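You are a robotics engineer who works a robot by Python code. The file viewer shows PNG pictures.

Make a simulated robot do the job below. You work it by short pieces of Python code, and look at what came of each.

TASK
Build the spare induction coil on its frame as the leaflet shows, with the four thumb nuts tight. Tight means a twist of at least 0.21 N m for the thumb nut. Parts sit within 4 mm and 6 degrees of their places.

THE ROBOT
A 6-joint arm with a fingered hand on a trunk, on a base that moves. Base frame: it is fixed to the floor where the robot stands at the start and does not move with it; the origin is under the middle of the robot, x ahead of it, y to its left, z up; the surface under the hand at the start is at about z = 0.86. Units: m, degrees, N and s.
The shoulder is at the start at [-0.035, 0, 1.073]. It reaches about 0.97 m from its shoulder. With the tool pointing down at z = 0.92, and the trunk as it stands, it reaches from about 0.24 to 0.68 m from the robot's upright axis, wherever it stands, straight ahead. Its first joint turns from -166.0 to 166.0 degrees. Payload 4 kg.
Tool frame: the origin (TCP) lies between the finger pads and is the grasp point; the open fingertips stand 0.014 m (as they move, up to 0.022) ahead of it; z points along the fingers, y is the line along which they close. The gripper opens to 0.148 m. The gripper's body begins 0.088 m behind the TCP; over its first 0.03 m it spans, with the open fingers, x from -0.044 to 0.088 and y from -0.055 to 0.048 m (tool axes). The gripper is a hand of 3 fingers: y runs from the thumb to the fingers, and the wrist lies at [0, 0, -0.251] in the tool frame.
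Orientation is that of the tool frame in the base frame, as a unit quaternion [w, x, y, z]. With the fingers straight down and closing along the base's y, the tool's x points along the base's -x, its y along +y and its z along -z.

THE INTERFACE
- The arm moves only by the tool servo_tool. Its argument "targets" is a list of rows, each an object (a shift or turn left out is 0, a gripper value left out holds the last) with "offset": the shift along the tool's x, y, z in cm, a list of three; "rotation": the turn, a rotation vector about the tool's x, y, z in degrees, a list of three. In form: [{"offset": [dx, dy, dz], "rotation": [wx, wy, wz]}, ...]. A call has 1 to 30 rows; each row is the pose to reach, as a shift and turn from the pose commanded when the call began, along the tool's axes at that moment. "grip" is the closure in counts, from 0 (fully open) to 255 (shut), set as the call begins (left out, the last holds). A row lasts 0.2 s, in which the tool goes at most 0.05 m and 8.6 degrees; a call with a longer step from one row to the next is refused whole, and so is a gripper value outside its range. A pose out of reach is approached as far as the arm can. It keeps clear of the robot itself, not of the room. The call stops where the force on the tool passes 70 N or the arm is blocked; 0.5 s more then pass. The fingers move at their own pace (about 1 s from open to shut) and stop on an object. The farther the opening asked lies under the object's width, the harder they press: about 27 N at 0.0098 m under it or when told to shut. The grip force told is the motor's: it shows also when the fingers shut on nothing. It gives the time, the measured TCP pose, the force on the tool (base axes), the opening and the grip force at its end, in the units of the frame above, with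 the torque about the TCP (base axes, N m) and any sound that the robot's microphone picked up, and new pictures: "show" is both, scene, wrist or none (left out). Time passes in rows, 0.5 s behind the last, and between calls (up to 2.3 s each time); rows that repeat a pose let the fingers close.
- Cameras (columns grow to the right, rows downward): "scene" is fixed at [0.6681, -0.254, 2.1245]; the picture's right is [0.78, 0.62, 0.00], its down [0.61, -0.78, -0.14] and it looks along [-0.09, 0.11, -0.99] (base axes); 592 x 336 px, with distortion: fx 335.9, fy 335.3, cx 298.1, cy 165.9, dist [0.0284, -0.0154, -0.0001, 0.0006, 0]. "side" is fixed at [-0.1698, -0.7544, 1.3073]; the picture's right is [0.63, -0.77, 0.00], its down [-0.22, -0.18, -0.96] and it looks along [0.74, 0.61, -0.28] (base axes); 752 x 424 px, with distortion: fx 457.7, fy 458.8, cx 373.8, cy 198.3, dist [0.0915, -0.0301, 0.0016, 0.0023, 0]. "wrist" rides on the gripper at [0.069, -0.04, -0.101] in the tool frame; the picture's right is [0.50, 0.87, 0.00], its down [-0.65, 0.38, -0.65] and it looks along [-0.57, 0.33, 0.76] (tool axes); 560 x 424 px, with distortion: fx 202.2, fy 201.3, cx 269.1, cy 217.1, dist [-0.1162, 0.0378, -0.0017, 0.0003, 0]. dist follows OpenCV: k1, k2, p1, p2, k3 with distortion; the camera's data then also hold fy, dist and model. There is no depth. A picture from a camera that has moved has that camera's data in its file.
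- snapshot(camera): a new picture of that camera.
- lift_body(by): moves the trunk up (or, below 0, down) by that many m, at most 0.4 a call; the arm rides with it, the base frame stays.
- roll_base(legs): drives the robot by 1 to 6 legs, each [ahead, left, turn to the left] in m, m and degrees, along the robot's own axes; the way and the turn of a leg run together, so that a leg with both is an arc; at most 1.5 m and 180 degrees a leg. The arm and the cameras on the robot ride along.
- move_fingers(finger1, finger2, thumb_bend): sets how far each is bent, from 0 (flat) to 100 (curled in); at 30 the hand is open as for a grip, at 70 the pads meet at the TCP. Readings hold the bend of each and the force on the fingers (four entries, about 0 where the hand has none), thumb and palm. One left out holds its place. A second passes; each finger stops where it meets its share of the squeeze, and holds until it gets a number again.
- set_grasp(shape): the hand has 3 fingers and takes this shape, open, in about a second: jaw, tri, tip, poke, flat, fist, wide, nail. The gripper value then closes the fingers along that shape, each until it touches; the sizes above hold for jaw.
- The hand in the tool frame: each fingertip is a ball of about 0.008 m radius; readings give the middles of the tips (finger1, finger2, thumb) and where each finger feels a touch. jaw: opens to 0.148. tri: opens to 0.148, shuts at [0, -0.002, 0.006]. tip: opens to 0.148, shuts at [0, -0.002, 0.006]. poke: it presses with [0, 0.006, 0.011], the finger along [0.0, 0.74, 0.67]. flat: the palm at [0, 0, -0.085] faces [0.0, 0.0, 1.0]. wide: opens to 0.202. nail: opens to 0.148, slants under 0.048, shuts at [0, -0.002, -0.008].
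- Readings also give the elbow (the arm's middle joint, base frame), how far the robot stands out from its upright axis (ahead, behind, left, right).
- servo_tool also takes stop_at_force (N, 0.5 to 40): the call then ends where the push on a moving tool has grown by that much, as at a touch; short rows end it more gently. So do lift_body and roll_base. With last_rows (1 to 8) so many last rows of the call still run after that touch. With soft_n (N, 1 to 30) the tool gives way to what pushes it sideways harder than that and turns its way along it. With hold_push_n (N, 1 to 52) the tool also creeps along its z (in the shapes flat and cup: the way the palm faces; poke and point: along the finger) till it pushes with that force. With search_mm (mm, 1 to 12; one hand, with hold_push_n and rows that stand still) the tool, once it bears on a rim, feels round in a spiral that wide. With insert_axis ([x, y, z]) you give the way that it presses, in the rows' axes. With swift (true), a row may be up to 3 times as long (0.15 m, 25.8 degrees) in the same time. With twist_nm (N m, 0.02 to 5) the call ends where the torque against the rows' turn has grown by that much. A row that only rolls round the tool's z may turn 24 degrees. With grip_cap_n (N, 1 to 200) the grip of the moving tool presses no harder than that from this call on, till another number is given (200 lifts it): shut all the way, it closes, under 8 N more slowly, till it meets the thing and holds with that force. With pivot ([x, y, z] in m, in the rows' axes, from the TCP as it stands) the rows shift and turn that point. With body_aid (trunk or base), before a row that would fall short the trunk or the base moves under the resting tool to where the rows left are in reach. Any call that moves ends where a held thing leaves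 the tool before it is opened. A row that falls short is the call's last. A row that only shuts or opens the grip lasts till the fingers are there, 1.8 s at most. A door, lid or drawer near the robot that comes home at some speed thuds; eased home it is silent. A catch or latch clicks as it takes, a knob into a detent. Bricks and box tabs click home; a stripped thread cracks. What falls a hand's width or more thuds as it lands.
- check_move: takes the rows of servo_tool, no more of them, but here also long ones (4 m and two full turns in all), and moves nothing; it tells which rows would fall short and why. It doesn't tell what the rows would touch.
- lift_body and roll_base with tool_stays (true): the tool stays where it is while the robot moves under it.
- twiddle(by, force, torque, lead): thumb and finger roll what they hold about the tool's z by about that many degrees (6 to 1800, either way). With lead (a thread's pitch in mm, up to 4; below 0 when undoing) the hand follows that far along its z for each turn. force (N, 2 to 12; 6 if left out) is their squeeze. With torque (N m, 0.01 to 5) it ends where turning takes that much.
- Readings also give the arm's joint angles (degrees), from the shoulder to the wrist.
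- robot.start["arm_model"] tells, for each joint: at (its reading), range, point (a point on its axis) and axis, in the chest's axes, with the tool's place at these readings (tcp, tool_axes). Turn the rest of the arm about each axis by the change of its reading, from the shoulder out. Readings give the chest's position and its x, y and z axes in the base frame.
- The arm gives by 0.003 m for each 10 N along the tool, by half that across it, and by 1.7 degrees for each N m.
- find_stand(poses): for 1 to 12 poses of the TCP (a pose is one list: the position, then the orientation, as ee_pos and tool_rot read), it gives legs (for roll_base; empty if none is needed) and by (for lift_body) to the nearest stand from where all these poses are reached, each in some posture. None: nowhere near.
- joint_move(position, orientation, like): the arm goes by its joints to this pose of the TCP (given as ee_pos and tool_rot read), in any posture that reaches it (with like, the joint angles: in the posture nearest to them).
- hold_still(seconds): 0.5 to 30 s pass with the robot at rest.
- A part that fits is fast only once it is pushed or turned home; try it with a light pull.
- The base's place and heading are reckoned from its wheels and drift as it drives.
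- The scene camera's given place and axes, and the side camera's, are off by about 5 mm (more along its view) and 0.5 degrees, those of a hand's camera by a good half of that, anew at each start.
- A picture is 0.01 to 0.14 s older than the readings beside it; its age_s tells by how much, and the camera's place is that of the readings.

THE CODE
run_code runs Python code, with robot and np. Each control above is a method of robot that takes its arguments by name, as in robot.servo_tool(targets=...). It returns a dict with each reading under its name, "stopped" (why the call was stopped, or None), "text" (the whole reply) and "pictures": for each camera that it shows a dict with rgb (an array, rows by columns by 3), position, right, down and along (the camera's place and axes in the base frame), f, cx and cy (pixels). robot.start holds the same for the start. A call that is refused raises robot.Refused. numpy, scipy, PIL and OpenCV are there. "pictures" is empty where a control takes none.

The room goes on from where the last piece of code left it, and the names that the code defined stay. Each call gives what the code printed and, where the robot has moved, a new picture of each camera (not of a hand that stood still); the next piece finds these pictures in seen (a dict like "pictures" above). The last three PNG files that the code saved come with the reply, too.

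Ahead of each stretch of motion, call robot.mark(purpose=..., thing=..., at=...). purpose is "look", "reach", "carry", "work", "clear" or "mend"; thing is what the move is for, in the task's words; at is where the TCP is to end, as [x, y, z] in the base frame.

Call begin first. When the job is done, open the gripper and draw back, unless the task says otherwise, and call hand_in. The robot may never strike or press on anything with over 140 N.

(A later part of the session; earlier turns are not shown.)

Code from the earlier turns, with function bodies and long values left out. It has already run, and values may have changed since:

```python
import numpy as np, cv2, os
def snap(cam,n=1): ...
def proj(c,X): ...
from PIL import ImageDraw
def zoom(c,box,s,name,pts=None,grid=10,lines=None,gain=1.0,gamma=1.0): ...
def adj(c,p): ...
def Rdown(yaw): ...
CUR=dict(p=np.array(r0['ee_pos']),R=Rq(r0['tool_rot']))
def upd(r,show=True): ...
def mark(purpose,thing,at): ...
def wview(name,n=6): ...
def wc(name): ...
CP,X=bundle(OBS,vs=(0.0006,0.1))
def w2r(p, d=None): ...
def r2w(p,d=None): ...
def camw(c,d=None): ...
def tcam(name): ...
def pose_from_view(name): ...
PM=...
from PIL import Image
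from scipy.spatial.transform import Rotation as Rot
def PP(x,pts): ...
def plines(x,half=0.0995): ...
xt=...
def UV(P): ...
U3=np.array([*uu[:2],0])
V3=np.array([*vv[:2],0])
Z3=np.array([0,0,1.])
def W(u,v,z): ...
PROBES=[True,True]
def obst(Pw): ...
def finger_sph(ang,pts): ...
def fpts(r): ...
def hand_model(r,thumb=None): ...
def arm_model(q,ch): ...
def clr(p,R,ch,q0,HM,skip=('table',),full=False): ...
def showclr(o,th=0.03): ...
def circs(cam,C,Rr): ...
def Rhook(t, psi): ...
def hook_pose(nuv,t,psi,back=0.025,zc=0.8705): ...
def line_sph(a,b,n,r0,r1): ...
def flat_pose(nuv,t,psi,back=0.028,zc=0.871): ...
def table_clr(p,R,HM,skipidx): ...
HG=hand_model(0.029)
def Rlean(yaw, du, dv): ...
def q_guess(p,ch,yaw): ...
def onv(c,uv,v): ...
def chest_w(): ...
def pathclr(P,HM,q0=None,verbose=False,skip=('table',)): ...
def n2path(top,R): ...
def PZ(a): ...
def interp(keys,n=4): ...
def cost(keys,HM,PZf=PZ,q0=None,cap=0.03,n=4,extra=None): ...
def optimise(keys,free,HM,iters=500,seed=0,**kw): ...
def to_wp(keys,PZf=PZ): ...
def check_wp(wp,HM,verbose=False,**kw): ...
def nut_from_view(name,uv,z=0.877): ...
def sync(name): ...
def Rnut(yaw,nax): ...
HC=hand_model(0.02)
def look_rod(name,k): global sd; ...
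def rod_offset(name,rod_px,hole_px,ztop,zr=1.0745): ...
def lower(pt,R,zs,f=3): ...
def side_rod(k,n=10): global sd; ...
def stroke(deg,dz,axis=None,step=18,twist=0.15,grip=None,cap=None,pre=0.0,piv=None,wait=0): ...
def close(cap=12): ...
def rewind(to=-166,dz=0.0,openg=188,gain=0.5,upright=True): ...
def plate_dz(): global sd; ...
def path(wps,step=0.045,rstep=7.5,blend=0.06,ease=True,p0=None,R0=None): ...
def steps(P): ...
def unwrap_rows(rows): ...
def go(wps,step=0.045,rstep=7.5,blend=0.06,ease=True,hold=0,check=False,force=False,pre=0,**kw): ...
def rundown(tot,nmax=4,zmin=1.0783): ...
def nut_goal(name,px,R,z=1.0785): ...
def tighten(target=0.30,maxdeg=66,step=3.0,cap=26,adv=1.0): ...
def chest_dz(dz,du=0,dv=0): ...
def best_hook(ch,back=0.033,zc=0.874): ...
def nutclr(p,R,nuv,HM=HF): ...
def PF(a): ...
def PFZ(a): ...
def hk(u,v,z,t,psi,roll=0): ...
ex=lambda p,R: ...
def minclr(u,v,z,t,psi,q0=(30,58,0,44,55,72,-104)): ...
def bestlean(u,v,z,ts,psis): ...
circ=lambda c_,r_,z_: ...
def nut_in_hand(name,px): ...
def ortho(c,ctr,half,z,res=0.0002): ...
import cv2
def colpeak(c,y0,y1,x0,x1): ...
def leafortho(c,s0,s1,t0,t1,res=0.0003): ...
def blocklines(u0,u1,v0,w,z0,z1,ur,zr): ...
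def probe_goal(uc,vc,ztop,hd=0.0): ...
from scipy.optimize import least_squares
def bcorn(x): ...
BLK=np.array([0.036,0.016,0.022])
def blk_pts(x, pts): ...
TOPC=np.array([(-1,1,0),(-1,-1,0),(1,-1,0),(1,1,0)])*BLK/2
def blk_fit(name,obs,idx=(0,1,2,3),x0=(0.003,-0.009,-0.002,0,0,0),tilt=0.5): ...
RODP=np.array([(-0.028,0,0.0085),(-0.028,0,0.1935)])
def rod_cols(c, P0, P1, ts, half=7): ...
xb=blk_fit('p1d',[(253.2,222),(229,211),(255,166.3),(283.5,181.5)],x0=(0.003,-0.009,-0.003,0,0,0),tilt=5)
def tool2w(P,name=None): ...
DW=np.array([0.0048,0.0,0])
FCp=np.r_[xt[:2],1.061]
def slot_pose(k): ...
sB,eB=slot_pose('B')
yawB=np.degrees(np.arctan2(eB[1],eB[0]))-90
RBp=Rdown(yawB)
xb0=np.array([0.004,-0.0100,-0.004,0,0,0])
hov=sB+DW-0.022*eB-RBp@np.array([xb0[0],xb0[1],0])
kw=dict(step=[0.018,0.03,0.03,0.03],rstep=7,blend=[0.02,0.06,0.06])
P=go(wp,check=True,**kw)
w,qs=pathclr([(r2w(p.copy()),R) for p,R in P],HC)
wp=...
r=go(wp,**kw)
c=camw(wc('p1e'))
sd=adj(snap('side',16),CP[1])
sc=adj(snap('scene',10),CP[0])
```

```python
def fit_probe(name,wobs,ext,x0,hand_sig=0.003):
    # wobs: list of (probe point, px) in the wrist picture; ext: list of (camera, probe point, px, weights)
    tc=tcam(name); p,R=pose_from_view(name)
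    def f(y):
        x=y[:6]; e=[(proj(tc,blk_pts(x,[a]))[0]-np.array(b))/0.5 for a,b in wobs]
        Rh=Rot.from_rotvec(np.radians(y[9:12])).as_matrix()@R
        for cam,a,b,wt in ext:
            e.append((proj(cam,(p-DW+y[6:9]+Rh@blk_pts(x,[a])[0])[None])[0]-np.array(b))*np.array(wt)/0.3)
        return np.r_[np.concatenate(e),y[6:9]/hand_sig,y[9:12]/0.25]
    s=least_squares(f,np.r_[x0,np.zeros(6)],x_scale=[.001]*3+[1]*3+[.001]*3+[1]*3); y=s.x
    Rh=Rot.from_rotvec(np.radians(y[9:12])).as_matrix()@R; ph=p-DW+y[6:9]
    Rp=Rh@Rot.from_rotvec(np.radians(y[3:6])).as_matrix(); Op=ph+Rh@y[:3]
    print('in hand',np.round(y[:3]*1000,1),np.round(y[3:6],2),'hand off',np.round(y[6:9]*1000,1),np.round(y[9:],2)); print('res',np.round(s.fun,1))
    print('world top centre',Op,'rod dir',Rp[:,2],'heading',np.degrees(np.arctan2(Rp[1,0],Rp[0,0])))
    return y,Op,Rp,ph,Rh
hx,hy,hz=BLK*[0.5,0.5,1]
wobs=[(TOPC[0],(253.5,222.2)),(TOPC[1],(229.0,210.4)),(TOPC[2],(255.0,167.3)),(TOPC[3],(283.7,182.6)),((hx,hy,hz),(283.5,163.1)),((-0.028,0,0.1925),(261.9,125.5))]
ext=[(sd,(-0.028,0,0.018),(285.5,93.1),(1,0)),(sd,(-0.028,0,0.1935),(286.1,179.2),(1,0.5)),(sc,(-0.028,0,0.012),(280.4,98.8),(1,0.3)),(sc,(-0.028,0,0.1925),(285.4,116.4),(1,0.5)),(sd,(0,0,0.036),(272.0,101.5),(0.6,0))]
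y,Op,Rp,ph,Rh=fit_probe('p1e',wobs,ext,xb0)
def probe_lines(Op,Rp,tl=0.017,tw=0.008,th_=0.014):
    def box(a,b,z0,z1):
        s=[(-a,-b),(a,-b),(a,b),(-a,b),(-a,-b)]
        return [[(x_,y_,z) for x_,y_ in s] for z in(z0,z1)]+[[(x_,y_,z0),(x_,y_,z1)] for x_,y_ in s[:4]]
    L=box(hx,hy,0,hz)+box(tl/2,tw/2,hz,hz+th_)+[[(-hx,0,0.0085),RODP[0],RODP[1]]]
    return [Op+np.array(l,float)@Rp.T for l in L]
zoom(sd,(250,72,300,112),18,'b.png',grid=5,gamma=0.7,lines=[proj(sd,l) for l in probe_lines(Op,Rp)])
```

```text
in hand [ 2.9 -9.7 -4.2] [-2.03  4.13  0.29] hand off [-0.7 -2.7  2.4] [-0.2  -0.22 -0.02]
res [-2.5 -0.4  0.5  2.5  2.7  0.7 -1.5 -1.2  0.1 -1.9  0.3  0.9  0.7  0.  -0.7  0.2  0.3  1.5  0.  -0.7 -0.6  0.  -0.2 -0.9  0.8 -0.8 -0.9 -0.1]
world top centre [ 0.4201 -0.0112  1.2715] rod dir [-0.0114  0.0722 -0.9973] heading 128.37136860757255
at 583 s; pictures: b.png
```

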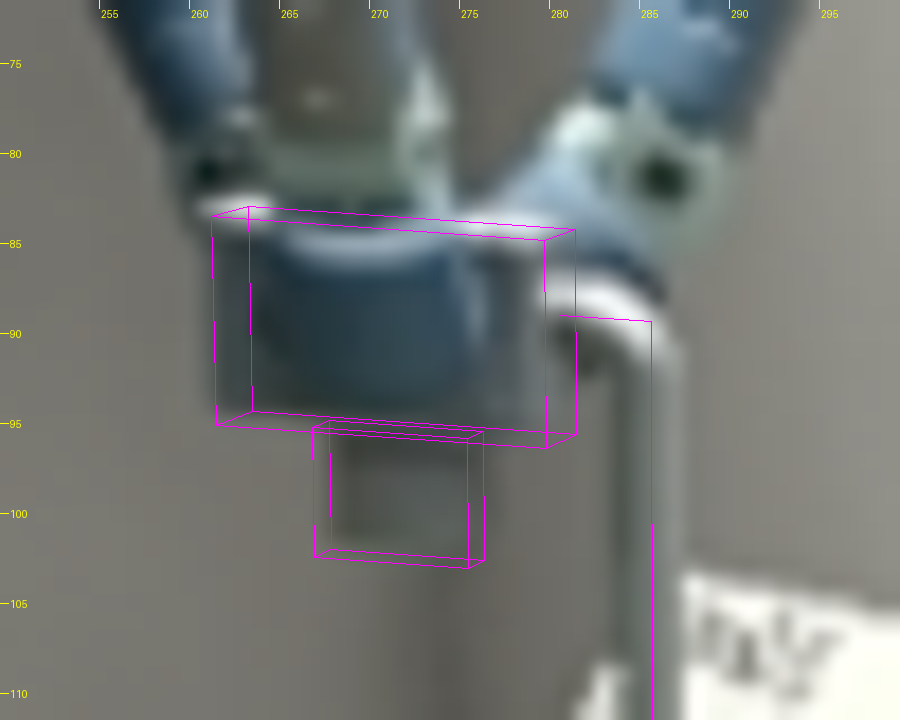

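```python
def probe_target(k,y,gap,pre=0.0,off=(0,0,0)):
    s,e=slot_pose(k); Rp_=np.column_stack([e,np.cross(-Z3,e),-Z3])@Rot.from_euler('y',-pre,degrees=True).as_matrix()
    Op_=s+np.array([0,0,gap])+np.array(off)-Rp_@np.array([0,0,0.036])   # gap: tenon's bottom over the plate
    Rh_=Rp_@Rot.from_rotvec(np.radians(y[3:6])).as_matrix().T
    return Op_-Rh_@y[:3],Rh_
def relcmd(pt,Rt,ph,Rh): return CUR['p']+(pt-ph),Rt@Rh.T@CUR['R']
wp=[relcmd(*probe_target('B',y,0.135,0.5,-0.018*eB),ph,Rh),relcmd(*probe_target('B',y,0.045,0.8,-0.010*eB),ph,Rh),relcmd(*probe_target('B',y,0.02,1.0),ph,Rh),relcmd(*probe_target('B',y,0.0065,1.0),ph,Rh)]
kw=dict(step=[0.02,0.03,0.018,0.008],rstep=3,blend=[0.02,0.012,0.006])
P=path(wp,**kw)
for p,R in P:
    q_=p-CUR['p']+ph; Rr=R@CUR['R'].T@Rh; e_=q_+Rr@blk_pts(y[:6],[RODP[1]])[0]; print(np.round(e_,4),'r %.4f'%np.linalg.norm((e_-FCp)[:2]))
r=go(wp,**kw); print(r['fingertips'])
wview('p1f',10); sync('p1f')
c=camw(wc('p1f')); zoom(c,(200,110,330,240),7.5,'c.png',grid=10,gamma=0.8)
sd=adj(snap('side',16),CP[1]); 
pt,Rt=probe_target('B',y,0.0065,0); Op_=pt+Rt@y[:3]; Rp_=Rt@Rot.from_rotvec(np.radians(y[3:6])).as_matrix()
zoom(sd,(240,155,305,205),15,'b.png',grid=5,gamma=0.7,lines=[proj(sd,l) for l in probe_lines(Op_,Rp_)])
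sc=adj(snap('scene',10),CP[0]); zoom(sc,(250,75,320,150),12,'a.png',grid=5,gamma=0.8,lines=[proj(sc,l) for l in probe_lines(Op_,Rp_)[-1:]])
```

```text
[ 0.4349 -0.0214  1.0669] r 0.0298
[ 0.4342 -0.0255  1.0492] r 0.0267
[ 0.4332 -0.027   1.0273] r 0.0261
[ 0.4318 -0.0252  0.9993] r 0.0284
[ 0.4304 -0.0235  0.9712] r 0.0306
[ 0.4282 -0.0207  0.9458] r 0.0341
[ 0.4248 -0.0164  0.9301] r 0.0396
[ 0.4234 -0.0147  0.9194] r 0.0418
[ 0.4234 -0.0147  0.9134] r 0.0418
[ 0.4234 -0.0147  0.9108] r 0.0418
t 585.2 p [0.4162, 0.0156, 1.0963] yaw 38.87 z-axis [ 0.0205 -0.0917 -0.9956] F [1.1, 0.0, -2.5] T [0.04, 0.0, 0.01] w 0.0189 gf 19.9 stop None
   q [-39.5, -7.2, 0.0, 106.8, -11.8, 74.9, 3.7] bend [71.0, 71.0, 61.0] ff [0.0, 0.1, 0.0, 0.0, 17.9, 0.1]
   >> touch: [-, -, [0.0004, -0.0176, 0.0058]]
   >> joints allow a turn about the tool's z of: [160.0, -170.0]
[[0.0054, 0.0054, 0.005], [-0.0056, 0.0054, 0.0037], [-0.0004, -0.0227, 0.0056]]
at 585 s; pictures: scene, wrist, side, c.png, b.png, a.png
```

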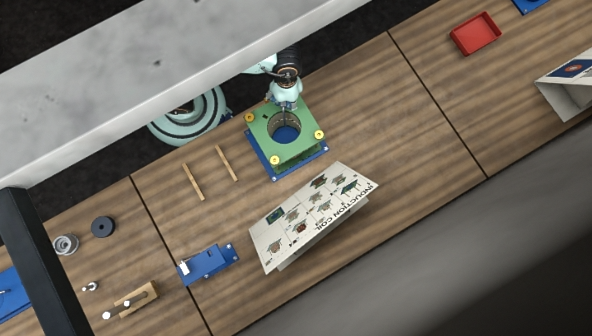

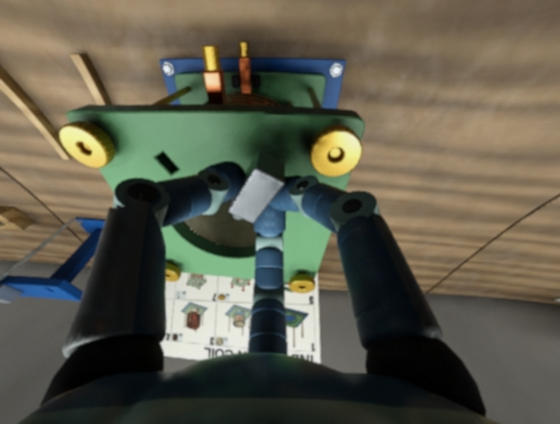

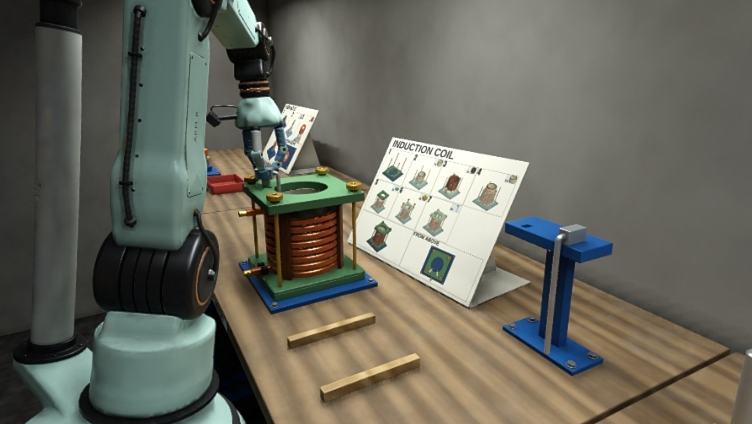

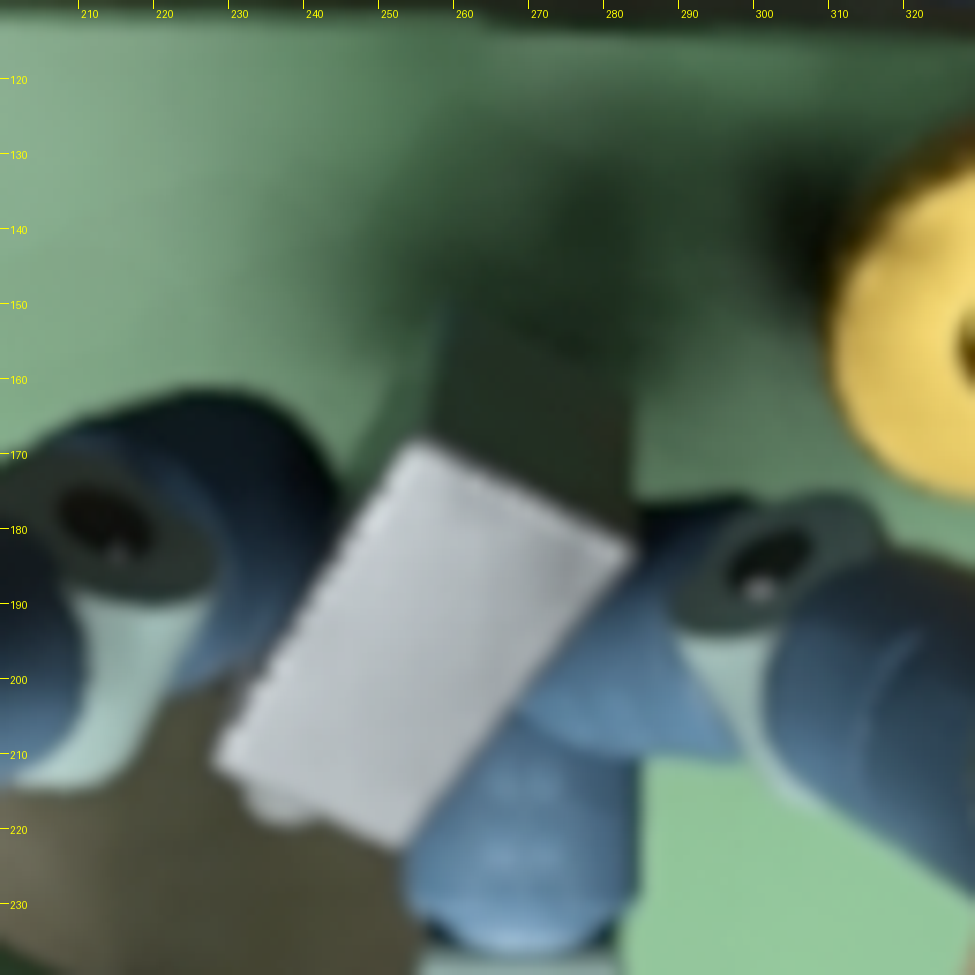

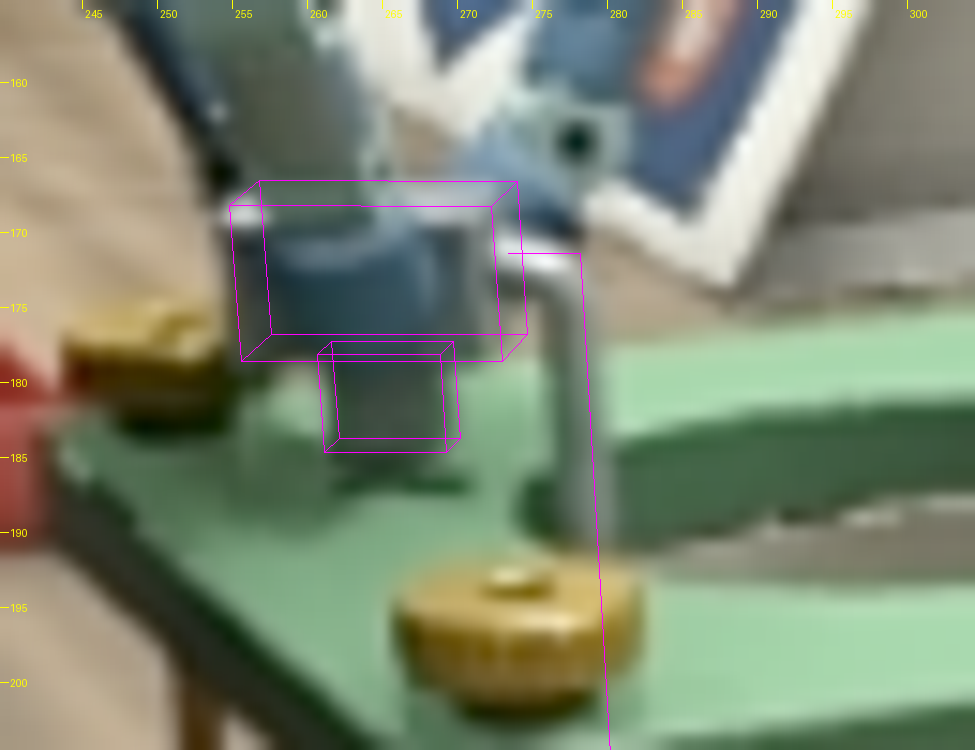

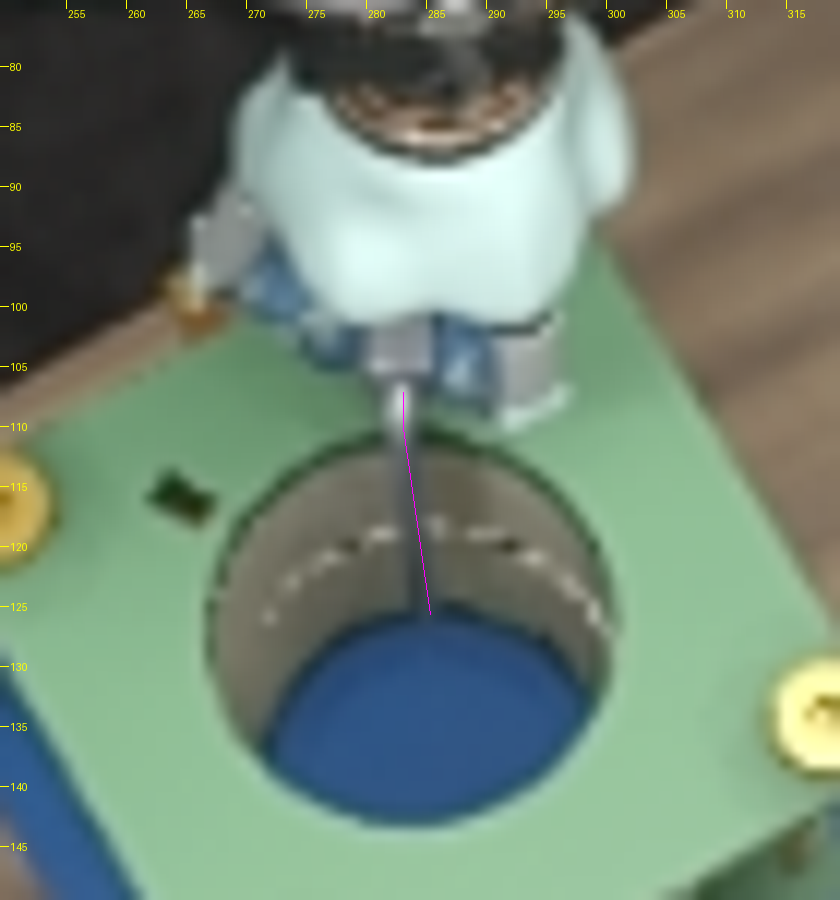

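```python
def ortho_uv(c,ctr,hu,hv,z,res):
    gu=np.arange(-hu,hu,res)+res/2; gv=np.arange(-hv,hv,res)+res/2; V_,U_=np.meshgrid(gv,gu)
    P=ctr*[1,1,0]+U_.ravel()[:,None]*U3+V_.ravel()[:,None]*V3+z*Z3
    uv=proj(c,P).reshape(*U_.shape,2).astype(np.float32)
    return cv2.remap(c['rgb'],uv[...,0],uv[...,1],cv2.INTER_CUBIC)
def shiftcam(c,d):
    c=dict(c); c['position']=np.array(c['position'])+d; return c
def cam_true(name):  # wrist camera in world, by the rods' offset
    c=wc(name); return shiftcam(c,-DW)
ctr=FCp-0.065*U3; res=0.0002; out=[]
for nm in('p1e','p1f'):
    for z in(1.061,):
        im=Image.fromarray(np.clip(255*(ortho_uv(cam_true(nm),ctr,0.045,0.11,z,res)/255.)**0.7,0,255).astype(np.uint8)); d=ImageDraw.Draw(im)
        f=lambda P:(((P-ctr)@V3+0.11)/res,((P-ctr)@U3+0.045)/res)
        for k in'AB':
            s,e=slot_pose(k); t_=np.cross(Z3,e); d.line([f(s+a*0.01*e+b*0.005*t_) for a,b in((-1,-1),(1,-1),(1,1),(-1,1),(-1,-1))],fill=(255,0,255))
        for l in plines(xt)[:1]+plines(xt)[2:]: d.line([f(p) for p in l],fill=(255,0,255))
        out.append(np.array(im))
Image.fromarray(np.vstack(out)).save('a.png')
print(proj(sc,np.array([sB,slot_pose('A')[0]])),proj(sd,sB[None]))
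```

```text
[[283.588  105.2926]
 [264.5355 116.1174]] [[265.8907 187.1827]]
at 585 s; pictures: a.png
```

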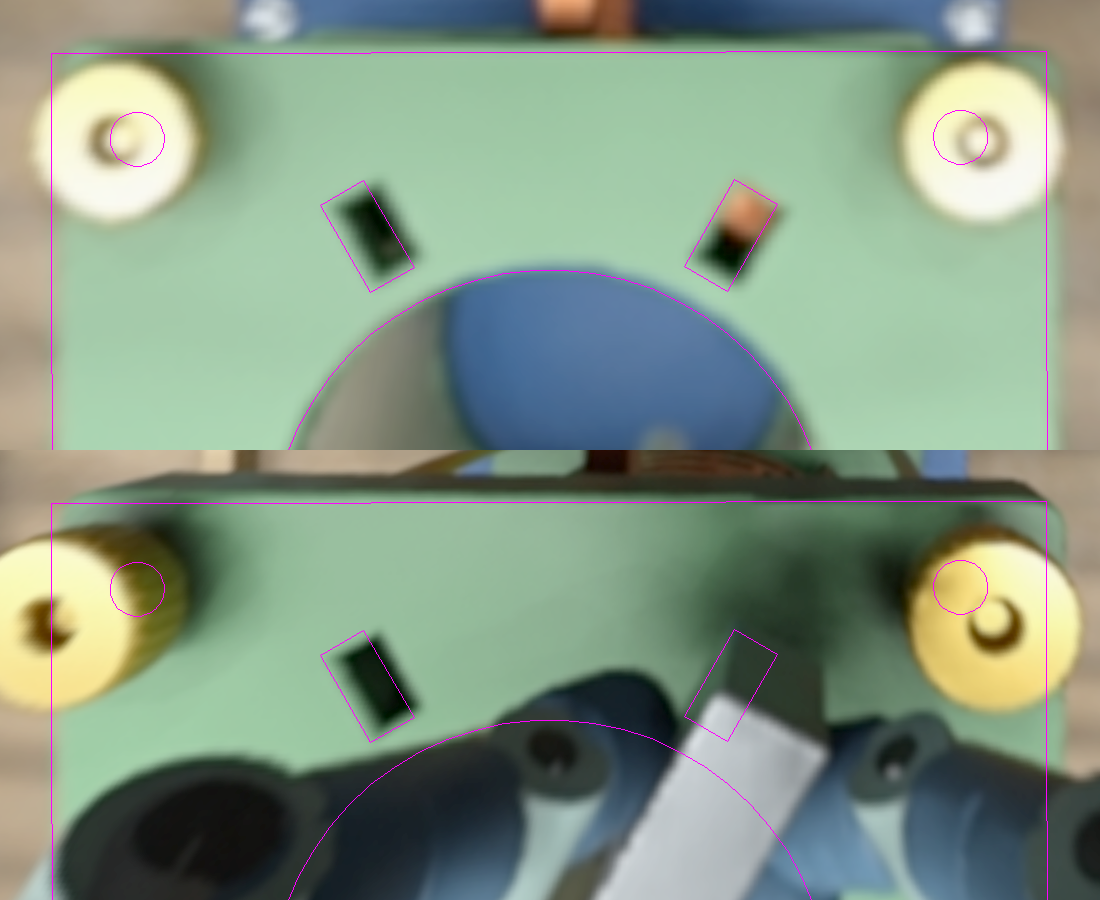

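```python
wobs=[(TOPC[0],(253.3,222.7)),(TOPC[1],(227.6,211.0)),(TOPC[2],(254.8,167.6)),(TOPC[3],(284.2,182.8))]
ext=[(sd,(-0.028,0,0.020),(277.8,177.0),(1,0)),(sd,(-0.028,0,0.042),(278.6,188.0),(1,0)),(sc,(-0.028,0,0.012),(282.7,109.5),(1,0.3)),(sc,(-0.028,0,0.1925),(284.6,125.0),(1,0.3)),(sd,(0,0,0.036),(265.4,184.6),(1,0.4)),(sd,(0,0,0),(263.9,168.0),(0.3,0.5))]
y2,Op,Rp,ph,Rh=fit_probe('p1f',wobs,ext,y[:6])
ten=Op+Rp@[0,0,0.036]; tB=np.cross(Z3,eB); print('ext cams: tenon - slot: radial %.1f tang %.1f z %.1f'%(1000*(ten-sB)@eB,1000*(ten-sB)@tB,1000*(ten-sB)[2]))
p,R=pose_from_view('p1f'); tenw=p-DW+R@blk_pts(y2[:6],[(0,0,0.036)])[0]; sw=sB+0.0029*V3-0.0008*U3
print('wrist: tenon - slot: u %.1f v %.1f z %.1f'%(1000*(tenw-sw)@U3,1000*(tenw-sw)@V3,1000*(tenw-sw)[2]),'radial %.1f tang %.1f'%(1000*(tenw-sw)@eB,1000*(tenw-sw)@tB))
```

```text
in hand [  5.3 -10.9  -8.4] [-2.02  6.65 -0.21] hand off [ 2.4 -5.4 -1.4] [-0.11 -0.05 -0.01]
res [-2.1 -0.5  1.5  1.8  1.3 -0.3 -1.  -0.8  1.2  0.  -0.4 -0.   0.1  1.1  0.3 -0.8 -1.4  0.1  0.4 -0.3  0.8 -1.8 -0.5 -0.4 -0.2 -0. ]
world top centre [0.4029 0.0082 1.1032] rod dir [-0.0236  0.0209 -0.9995] heading 129.07461404767054
ext cams: tenon - slot: radial 1.0 tang 1.9 z 6.0
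wrist: tenon - slot: u -5.3 v 0.1 z 7.4 radial 4.7 tang 2.6
at 585 s; pictures: none, as the robot has not moved
```

```python
def about(p,R,piv,rv):  # turn a hand pose about a world pivot
    Q_=Rot.from_rotvec(np.radians(rv)).as_matrix(); return piv+Q_@(p-piv),Q_@R
piv=CUR['p']+CUR['R']@blk_pts(np.array([0.003,-0.0097,-0.0045,-2,5.5,0]),[(0,0,0.036)])[0]
rv=np.cross(Rp[:,2],-Z3); rv=np.degrees(rv)*0.8; print(rv)
p1,R1=about(CUR['p'],CUR['R'],piv,rv); p1=p1-0.0014*eB-0.0012*tB
mark('carry','first probe',p1-[0,0,0.020])
r=go([(p1-[0,0,0.001],R1),(p1-[0,0,0.024],R1)],step=0.004,rstep=1.5,blend=0.001,stop_at_force=4); print(r['fingertips'])
wview('p1g',10); sync('p1g')
sd=adj(snap('side',16),CP[1]); Rs_=np.column_stack([eB,np.cross(-Z3,eB),-Z3])
zoom(sd,(240,155,305,205),15,'b.png',grid=5,gamma=0.7,lines=[proj(sd,l) for l in probe_lines(sB+[0,0,0.022],Rs_)])
sc=adj(snap('scene',10),CP[0]); zoom(sc,(250,75,320,150),12,'a.png',grid=5,gamma=0.8,lines=[proj(sc,l) for l in probe_lines(sB+[0,0,0.022],Rs_)[-1:]])
```

```text
[-0.9578 -1.0825  0.    ]
t 587.3 p [0.4182, 0.0167, 1.078] yaw 38.76 z-axis [ 0.0376 -0.1065 -0.9936] F [0.7, 0.1, -1.9] T [0.05, -0.01, 0.0] w 0.019 gf 19.6 stop stopped in row 8: the force on the tool changed by as much as was asked; the commanded pose now lies on the row's line, as far along as the tool got
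   q [-40.0, -6.3, 0.0, 109.2, -13.3, 71.9, 5.3] bend [71.0, 71.0, 61.0] ff [0.4, 0.1, 0.1, 0.1, 18.5, 0.0]
   >> touch: [[0.0269, 0.0161, -0.002], -, [0.0001, -0.0179, 0.0054]]
   >> joints allow a turn about the tool's z of: [160.0, -170.0]
   >> stopped in row 8: the force on the tool changed by as much as was asked; the commanded pose now lies on the row's line, as far along as the tool got
[[0.0054, 0.0054, 0.005], [-0.0056, 0.0054, 0.0037], [-0.0004, -0.0227, 0.0056]]
at 587 s; pictures: scene, wrist, side, b.png, a.png
```

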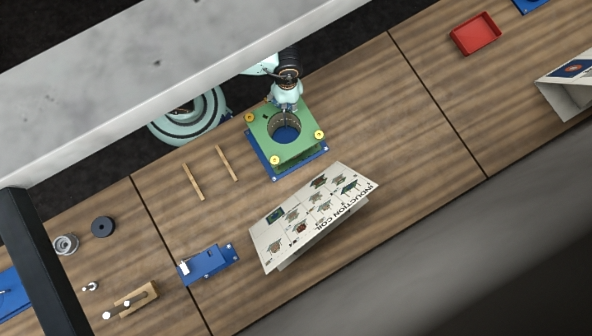

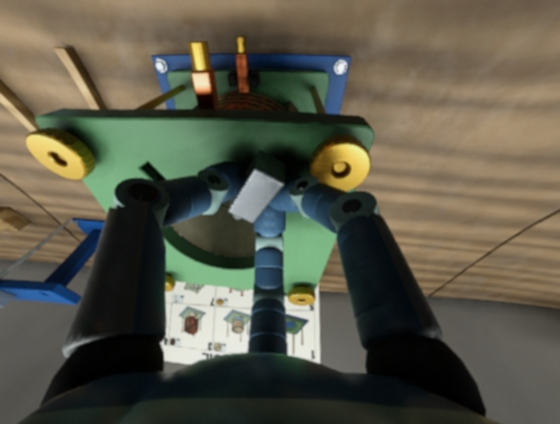

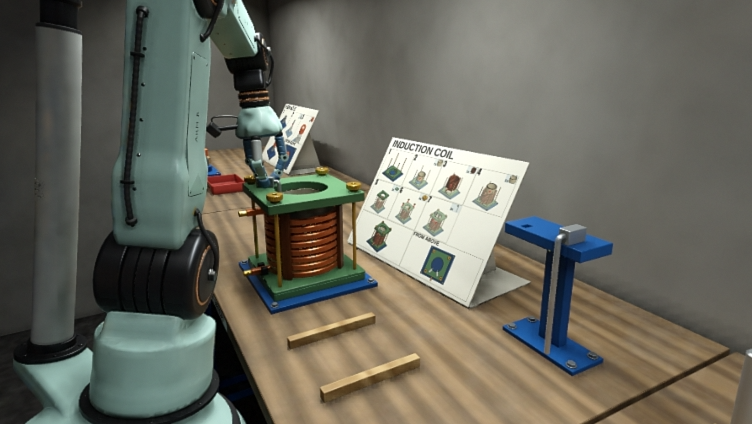

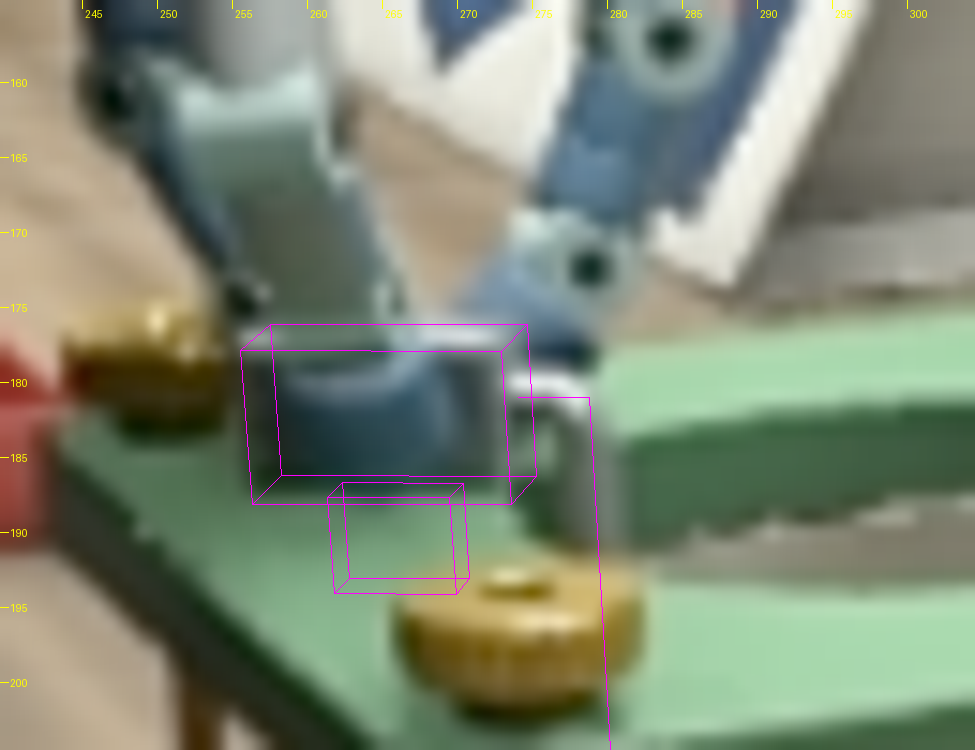

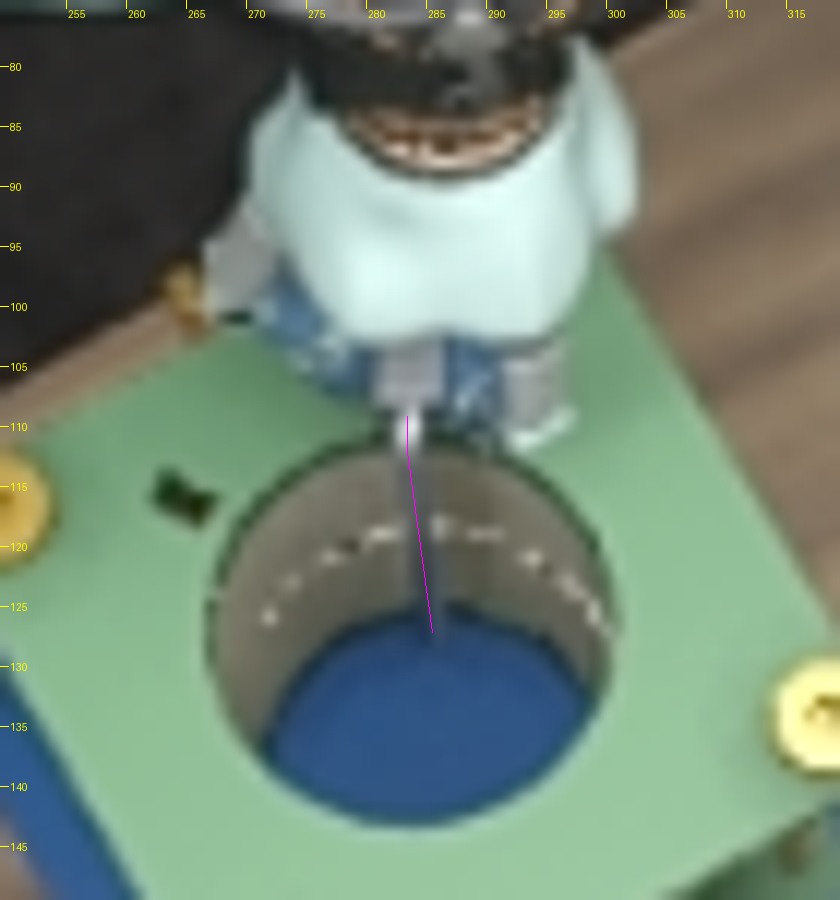

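```python
mark('clear','first probe',CUR['p']+[0,0,0.04])
r=upd(robot.move_fingers(finger1=69.5,finger2=66,thumb_bend=55)); print(r['fingertips'])
sd=adj(snap('side',16),CP[1])
zoom(sd,(240,155,305,205),15,'b.png',grid=5,gamma=0.7,lines=[proj(sd,l) for l in probe_lines(sB+[0,0,0.022],Rs_)])
c=snap('wrist',8); zoom(c,(200,110,360,240),6,'c.png',grid=10,gamma=0.7)
```

```text
t 588.6 p [0.4187, 0.0159, 1.0792] yaw 38.76 z-axis [ 0.0366 -0.1038 -0.9939] F [2.1, -1.9, 3.0] T [0.1, 0.03, -0.05] w 0.0276 gf 2.4 stop None
   q [-39.8, -6.4, 0.0, 109.0, -13.2, 72.0, 5.2] bend [68.0, 66.0, 55.0] ff [4.5, 0.0, 0.0, 0.0, 0.0, 0.0]
   >> mean force: [1.19, -2.72, 2.05]
   >> touch: [[0.0282, 0.015, -0.0017], -, -]
[[0.0079, 0.0076, 0.0073], [-0.0126, 0.0085, 0.0059], [0.0004, -0.0336, 0.0046]]
at 589 s; pictures: scene, wrist, side, b.png, c.png
```

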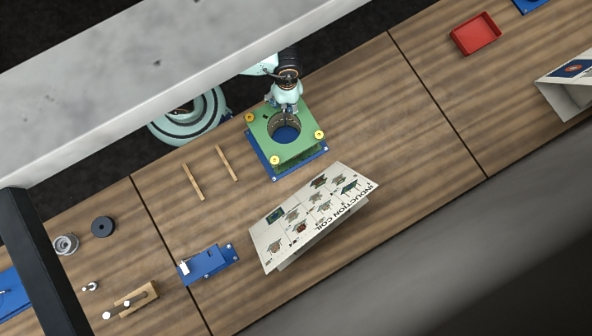

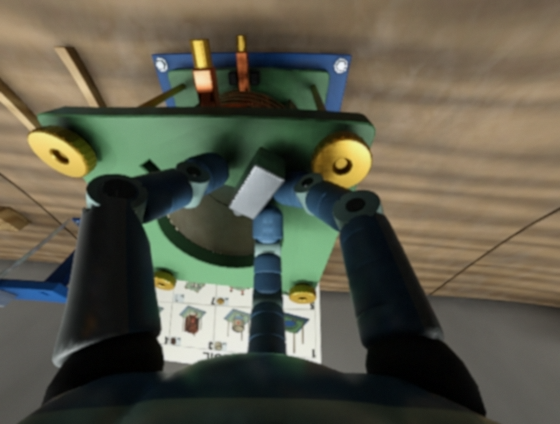

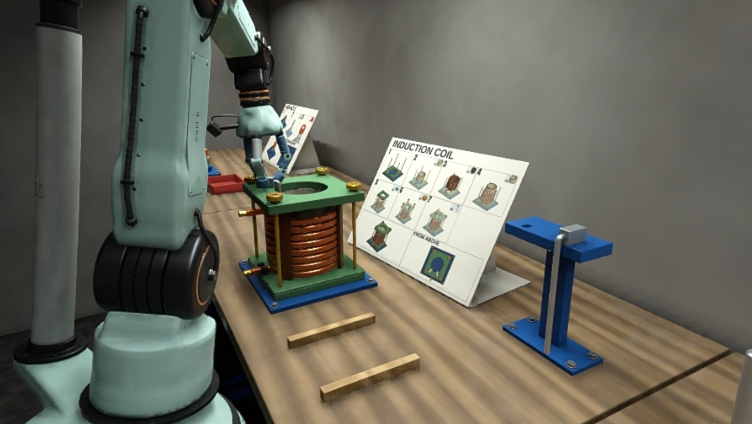

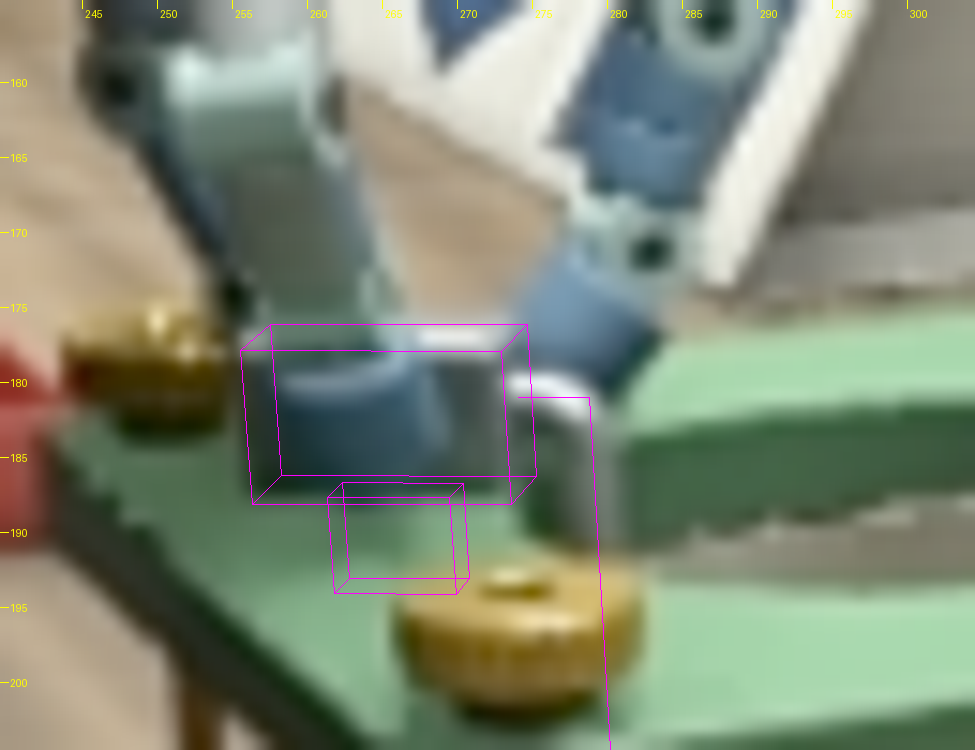

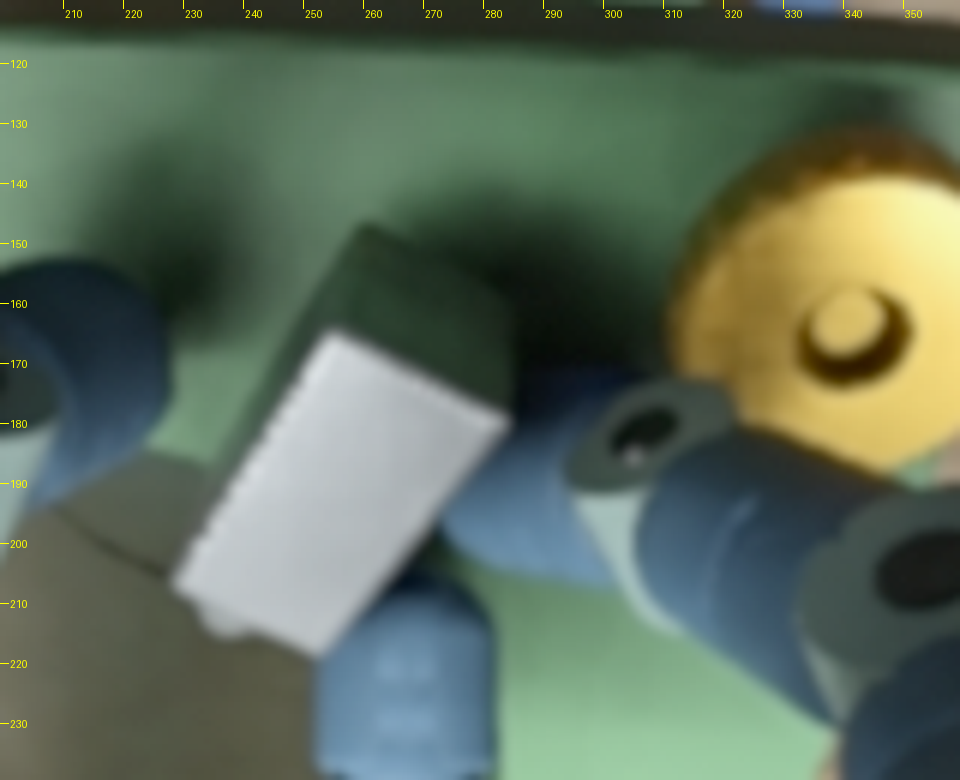

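```python
BO=np.array([0.004,-0.0085])
pg,RP=probe_goal(0.671,-0.3617,1.0807,0.3); print(pg)
up=CUR['p']+0.036*(0.5*Z3-0.5*CUR['R'][:,2])
wp=[(up,CUR['R']),(w2r(W(0.44,0.07,1.135)),Rdown(10)),(w2r(W(0.58,-0.19,1.145)),Rdown(-65)),(pg+[0,0,0.05],Rdown(-106)),(pg+[0,0,0.028],RP)]
kw=dict(step=[0.014,0.04,0.045,0.045,0.016],rstep=8.3,blend=[0.012,0.05,0.06,0.02])
check_wp(wp,HG,**kw)
mark('reach','second probe',pg)
r=go(wp,**kw)
wview('p2a',12); sync('p2a')
c=camw(wc('p2a'))
zoom(c,(215,105,315,215),9,'c.png',grid=5,gamma=0.8)
sd=adj(snap('side',16),CP[1])
zoom(sd,(240,155,305,205),15,'b.png',grid=5,gamma=0.7,lines=[proj(sd,l) for l in probe_lines(sB+[0,0,0.022],Rs_)])
sc=adj(snap('scene',10),CP[0]); zoom(sc,(240,80,330,170),10,'a.png',grid=5,gamma=0.8,lines=[proj(sc,l) for l in probe_lines(sB+[0,0,0.022],Rs_)[:1]+probe_lines(sB+[0,0,0.022],Rs_)[-1:]])
```

```text
[ 0.4842 -0.5846  1.0782]
rows 23 worst {'h_rack': 0.034, 'h_asm': -0.009, 'h_probe1': 0.013} j4 min 63.0 j6 88.0
t 593.7 p [0.4853, -0.5837, 1.1067] yaw -110.87 z-axis [ 0.0059 -0.0011 -1.    ] F [0.0, 0.4, -0.1] T [-0.01, 0.01, -0.02] w 0.0264 gf 0.1 stop None
   q [51.1, 22.4, 0.0, 66.3, 8.3, 84.5, 59.6] bend [69.0, 66.0, 56.0] ff [0.0, 0.1, 0.0, 0.0, 0.1, 0.0]
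   >> joints allow a turn about the tool's z of: [110.0, -230.0]
at 594 s; pictures: scene, wrist, side, c.png, b.png, a.png
```

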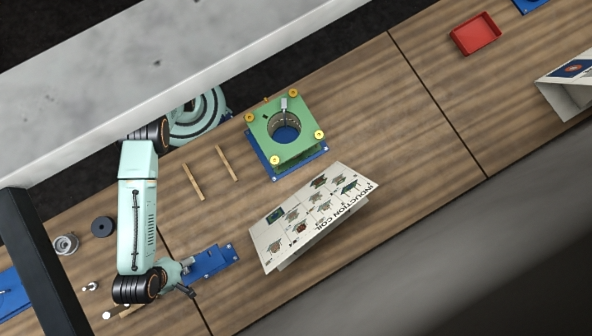

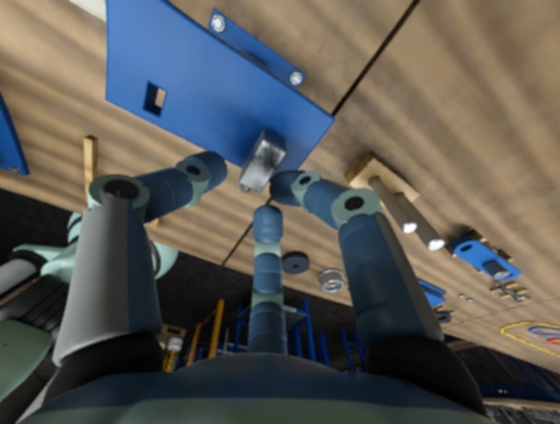

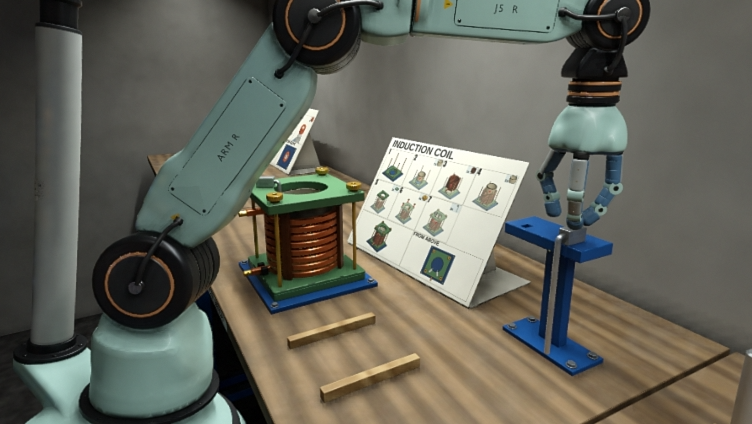

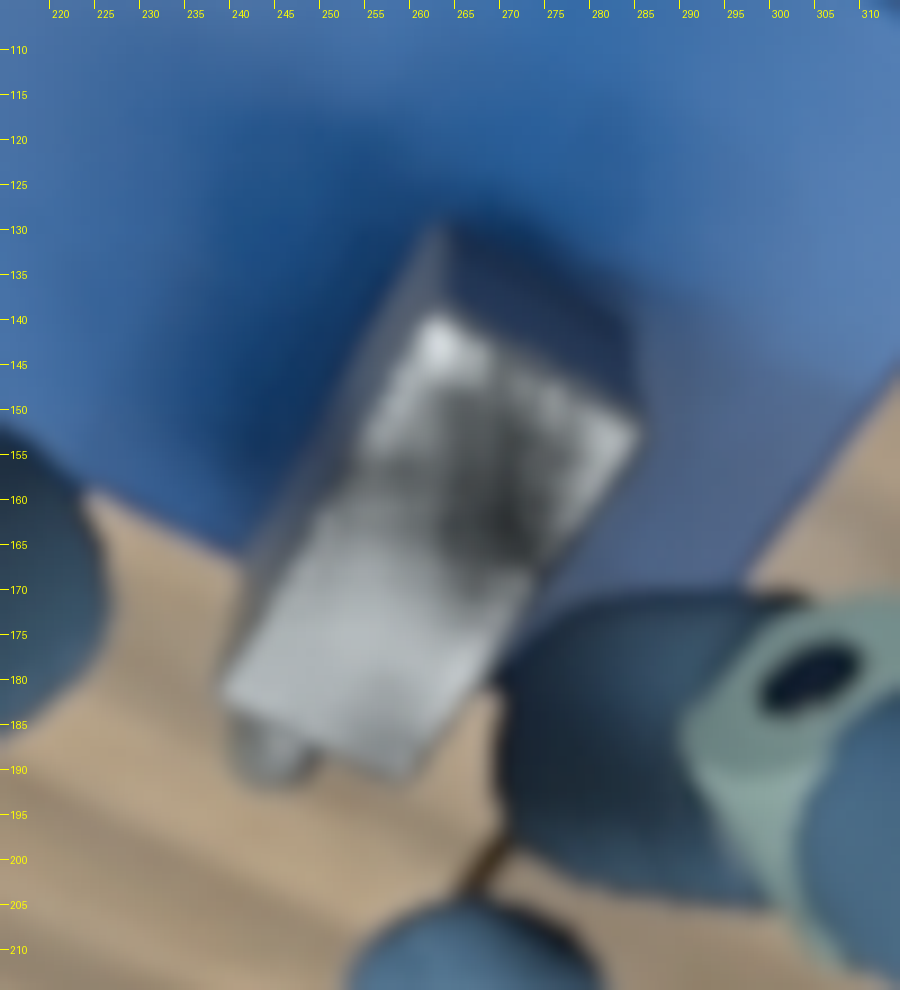

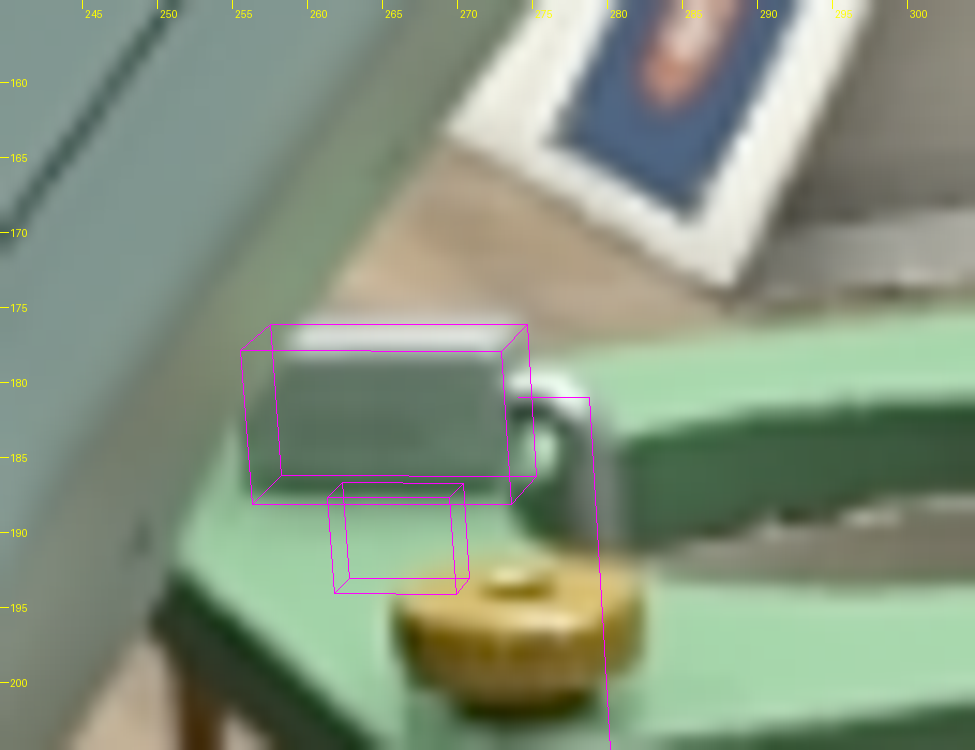

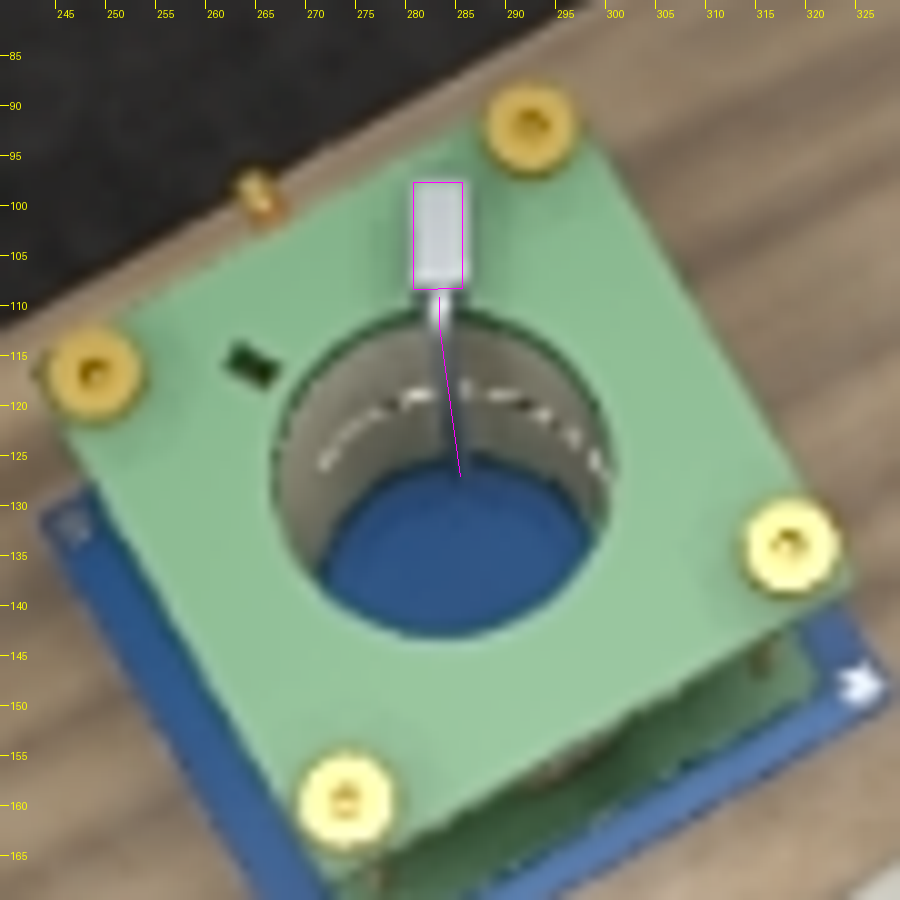

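```python
o1=np.array([(259.2,191.8),(238.7,181.5),(262.6,139.2),(285.8,152.5)]); c1=camw(wc('p2a'))
r1=least_squares(lambda x:(proj(c1,bcorn(np.r_[x[:2],1.0807,x[2:]]))-o1).ravel(),[0.67,-0.36,0,0.0375,0.0175],x_scale=[.001,.001,1,.001,.001]); print(r1.x,np.round(r1.fun,1))
BO=np.array([0.0035,-0.0085])
pg,RP=probe_goal(r1.x[0],r1.x[1],1.0807,0.5*r1.x[2]); print(pg,CUR['p'])
mark('reach','second probe',pg)
r=go([(pg+[0,0,0.021],RP),(pg,RP)],step=0.007,blend=0.004,stop_at_force=4,grip=180)
wview('p2b',8); sync('p2b')
c=camw(wc('p2b')); zoom(c,(190,110,350,270),6,'c.png',grid=10,gamma=0.9)
print(r['fingertips'])
```

```text
[ 0.673  -0.3611  0.2658  0.0346  0.0167] [ 0.2 -0.1 -0.3  0.1  0.1  0.1 -0.1 -0. ]
[ 0.4867 -0.5849  1.0782] [ 0.4836 -0.5836  1.1048]
t 595.4 p [0.4867, -0.5856, 1.0806] yaw -111.79 z-axis [-0.0039  0.0008 -1.    ] F [-0.2, 0.1, -0.1] T [0.01, -0.03, -0.02] w 0.0416 gf 0.0 stop None
   q [50.4, 23.3, 0.0, 68.8, 8.0, 81.3, 60.7] bend [58.0, 58.0, 59.0] ff [0.1, 0.0, 0.0, 0.1, 0.1, 0.0]
   >> joints allow a turn about the tool's z of: [110.0, -230.0]
[[0.026, 0.0148, 0.0056], [-0.0253, 0.0152, 0.0067], [-0.0001, -0.0291, 0.0059]]
at 595 s; pictures: scene, wrist, side, c.png
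```

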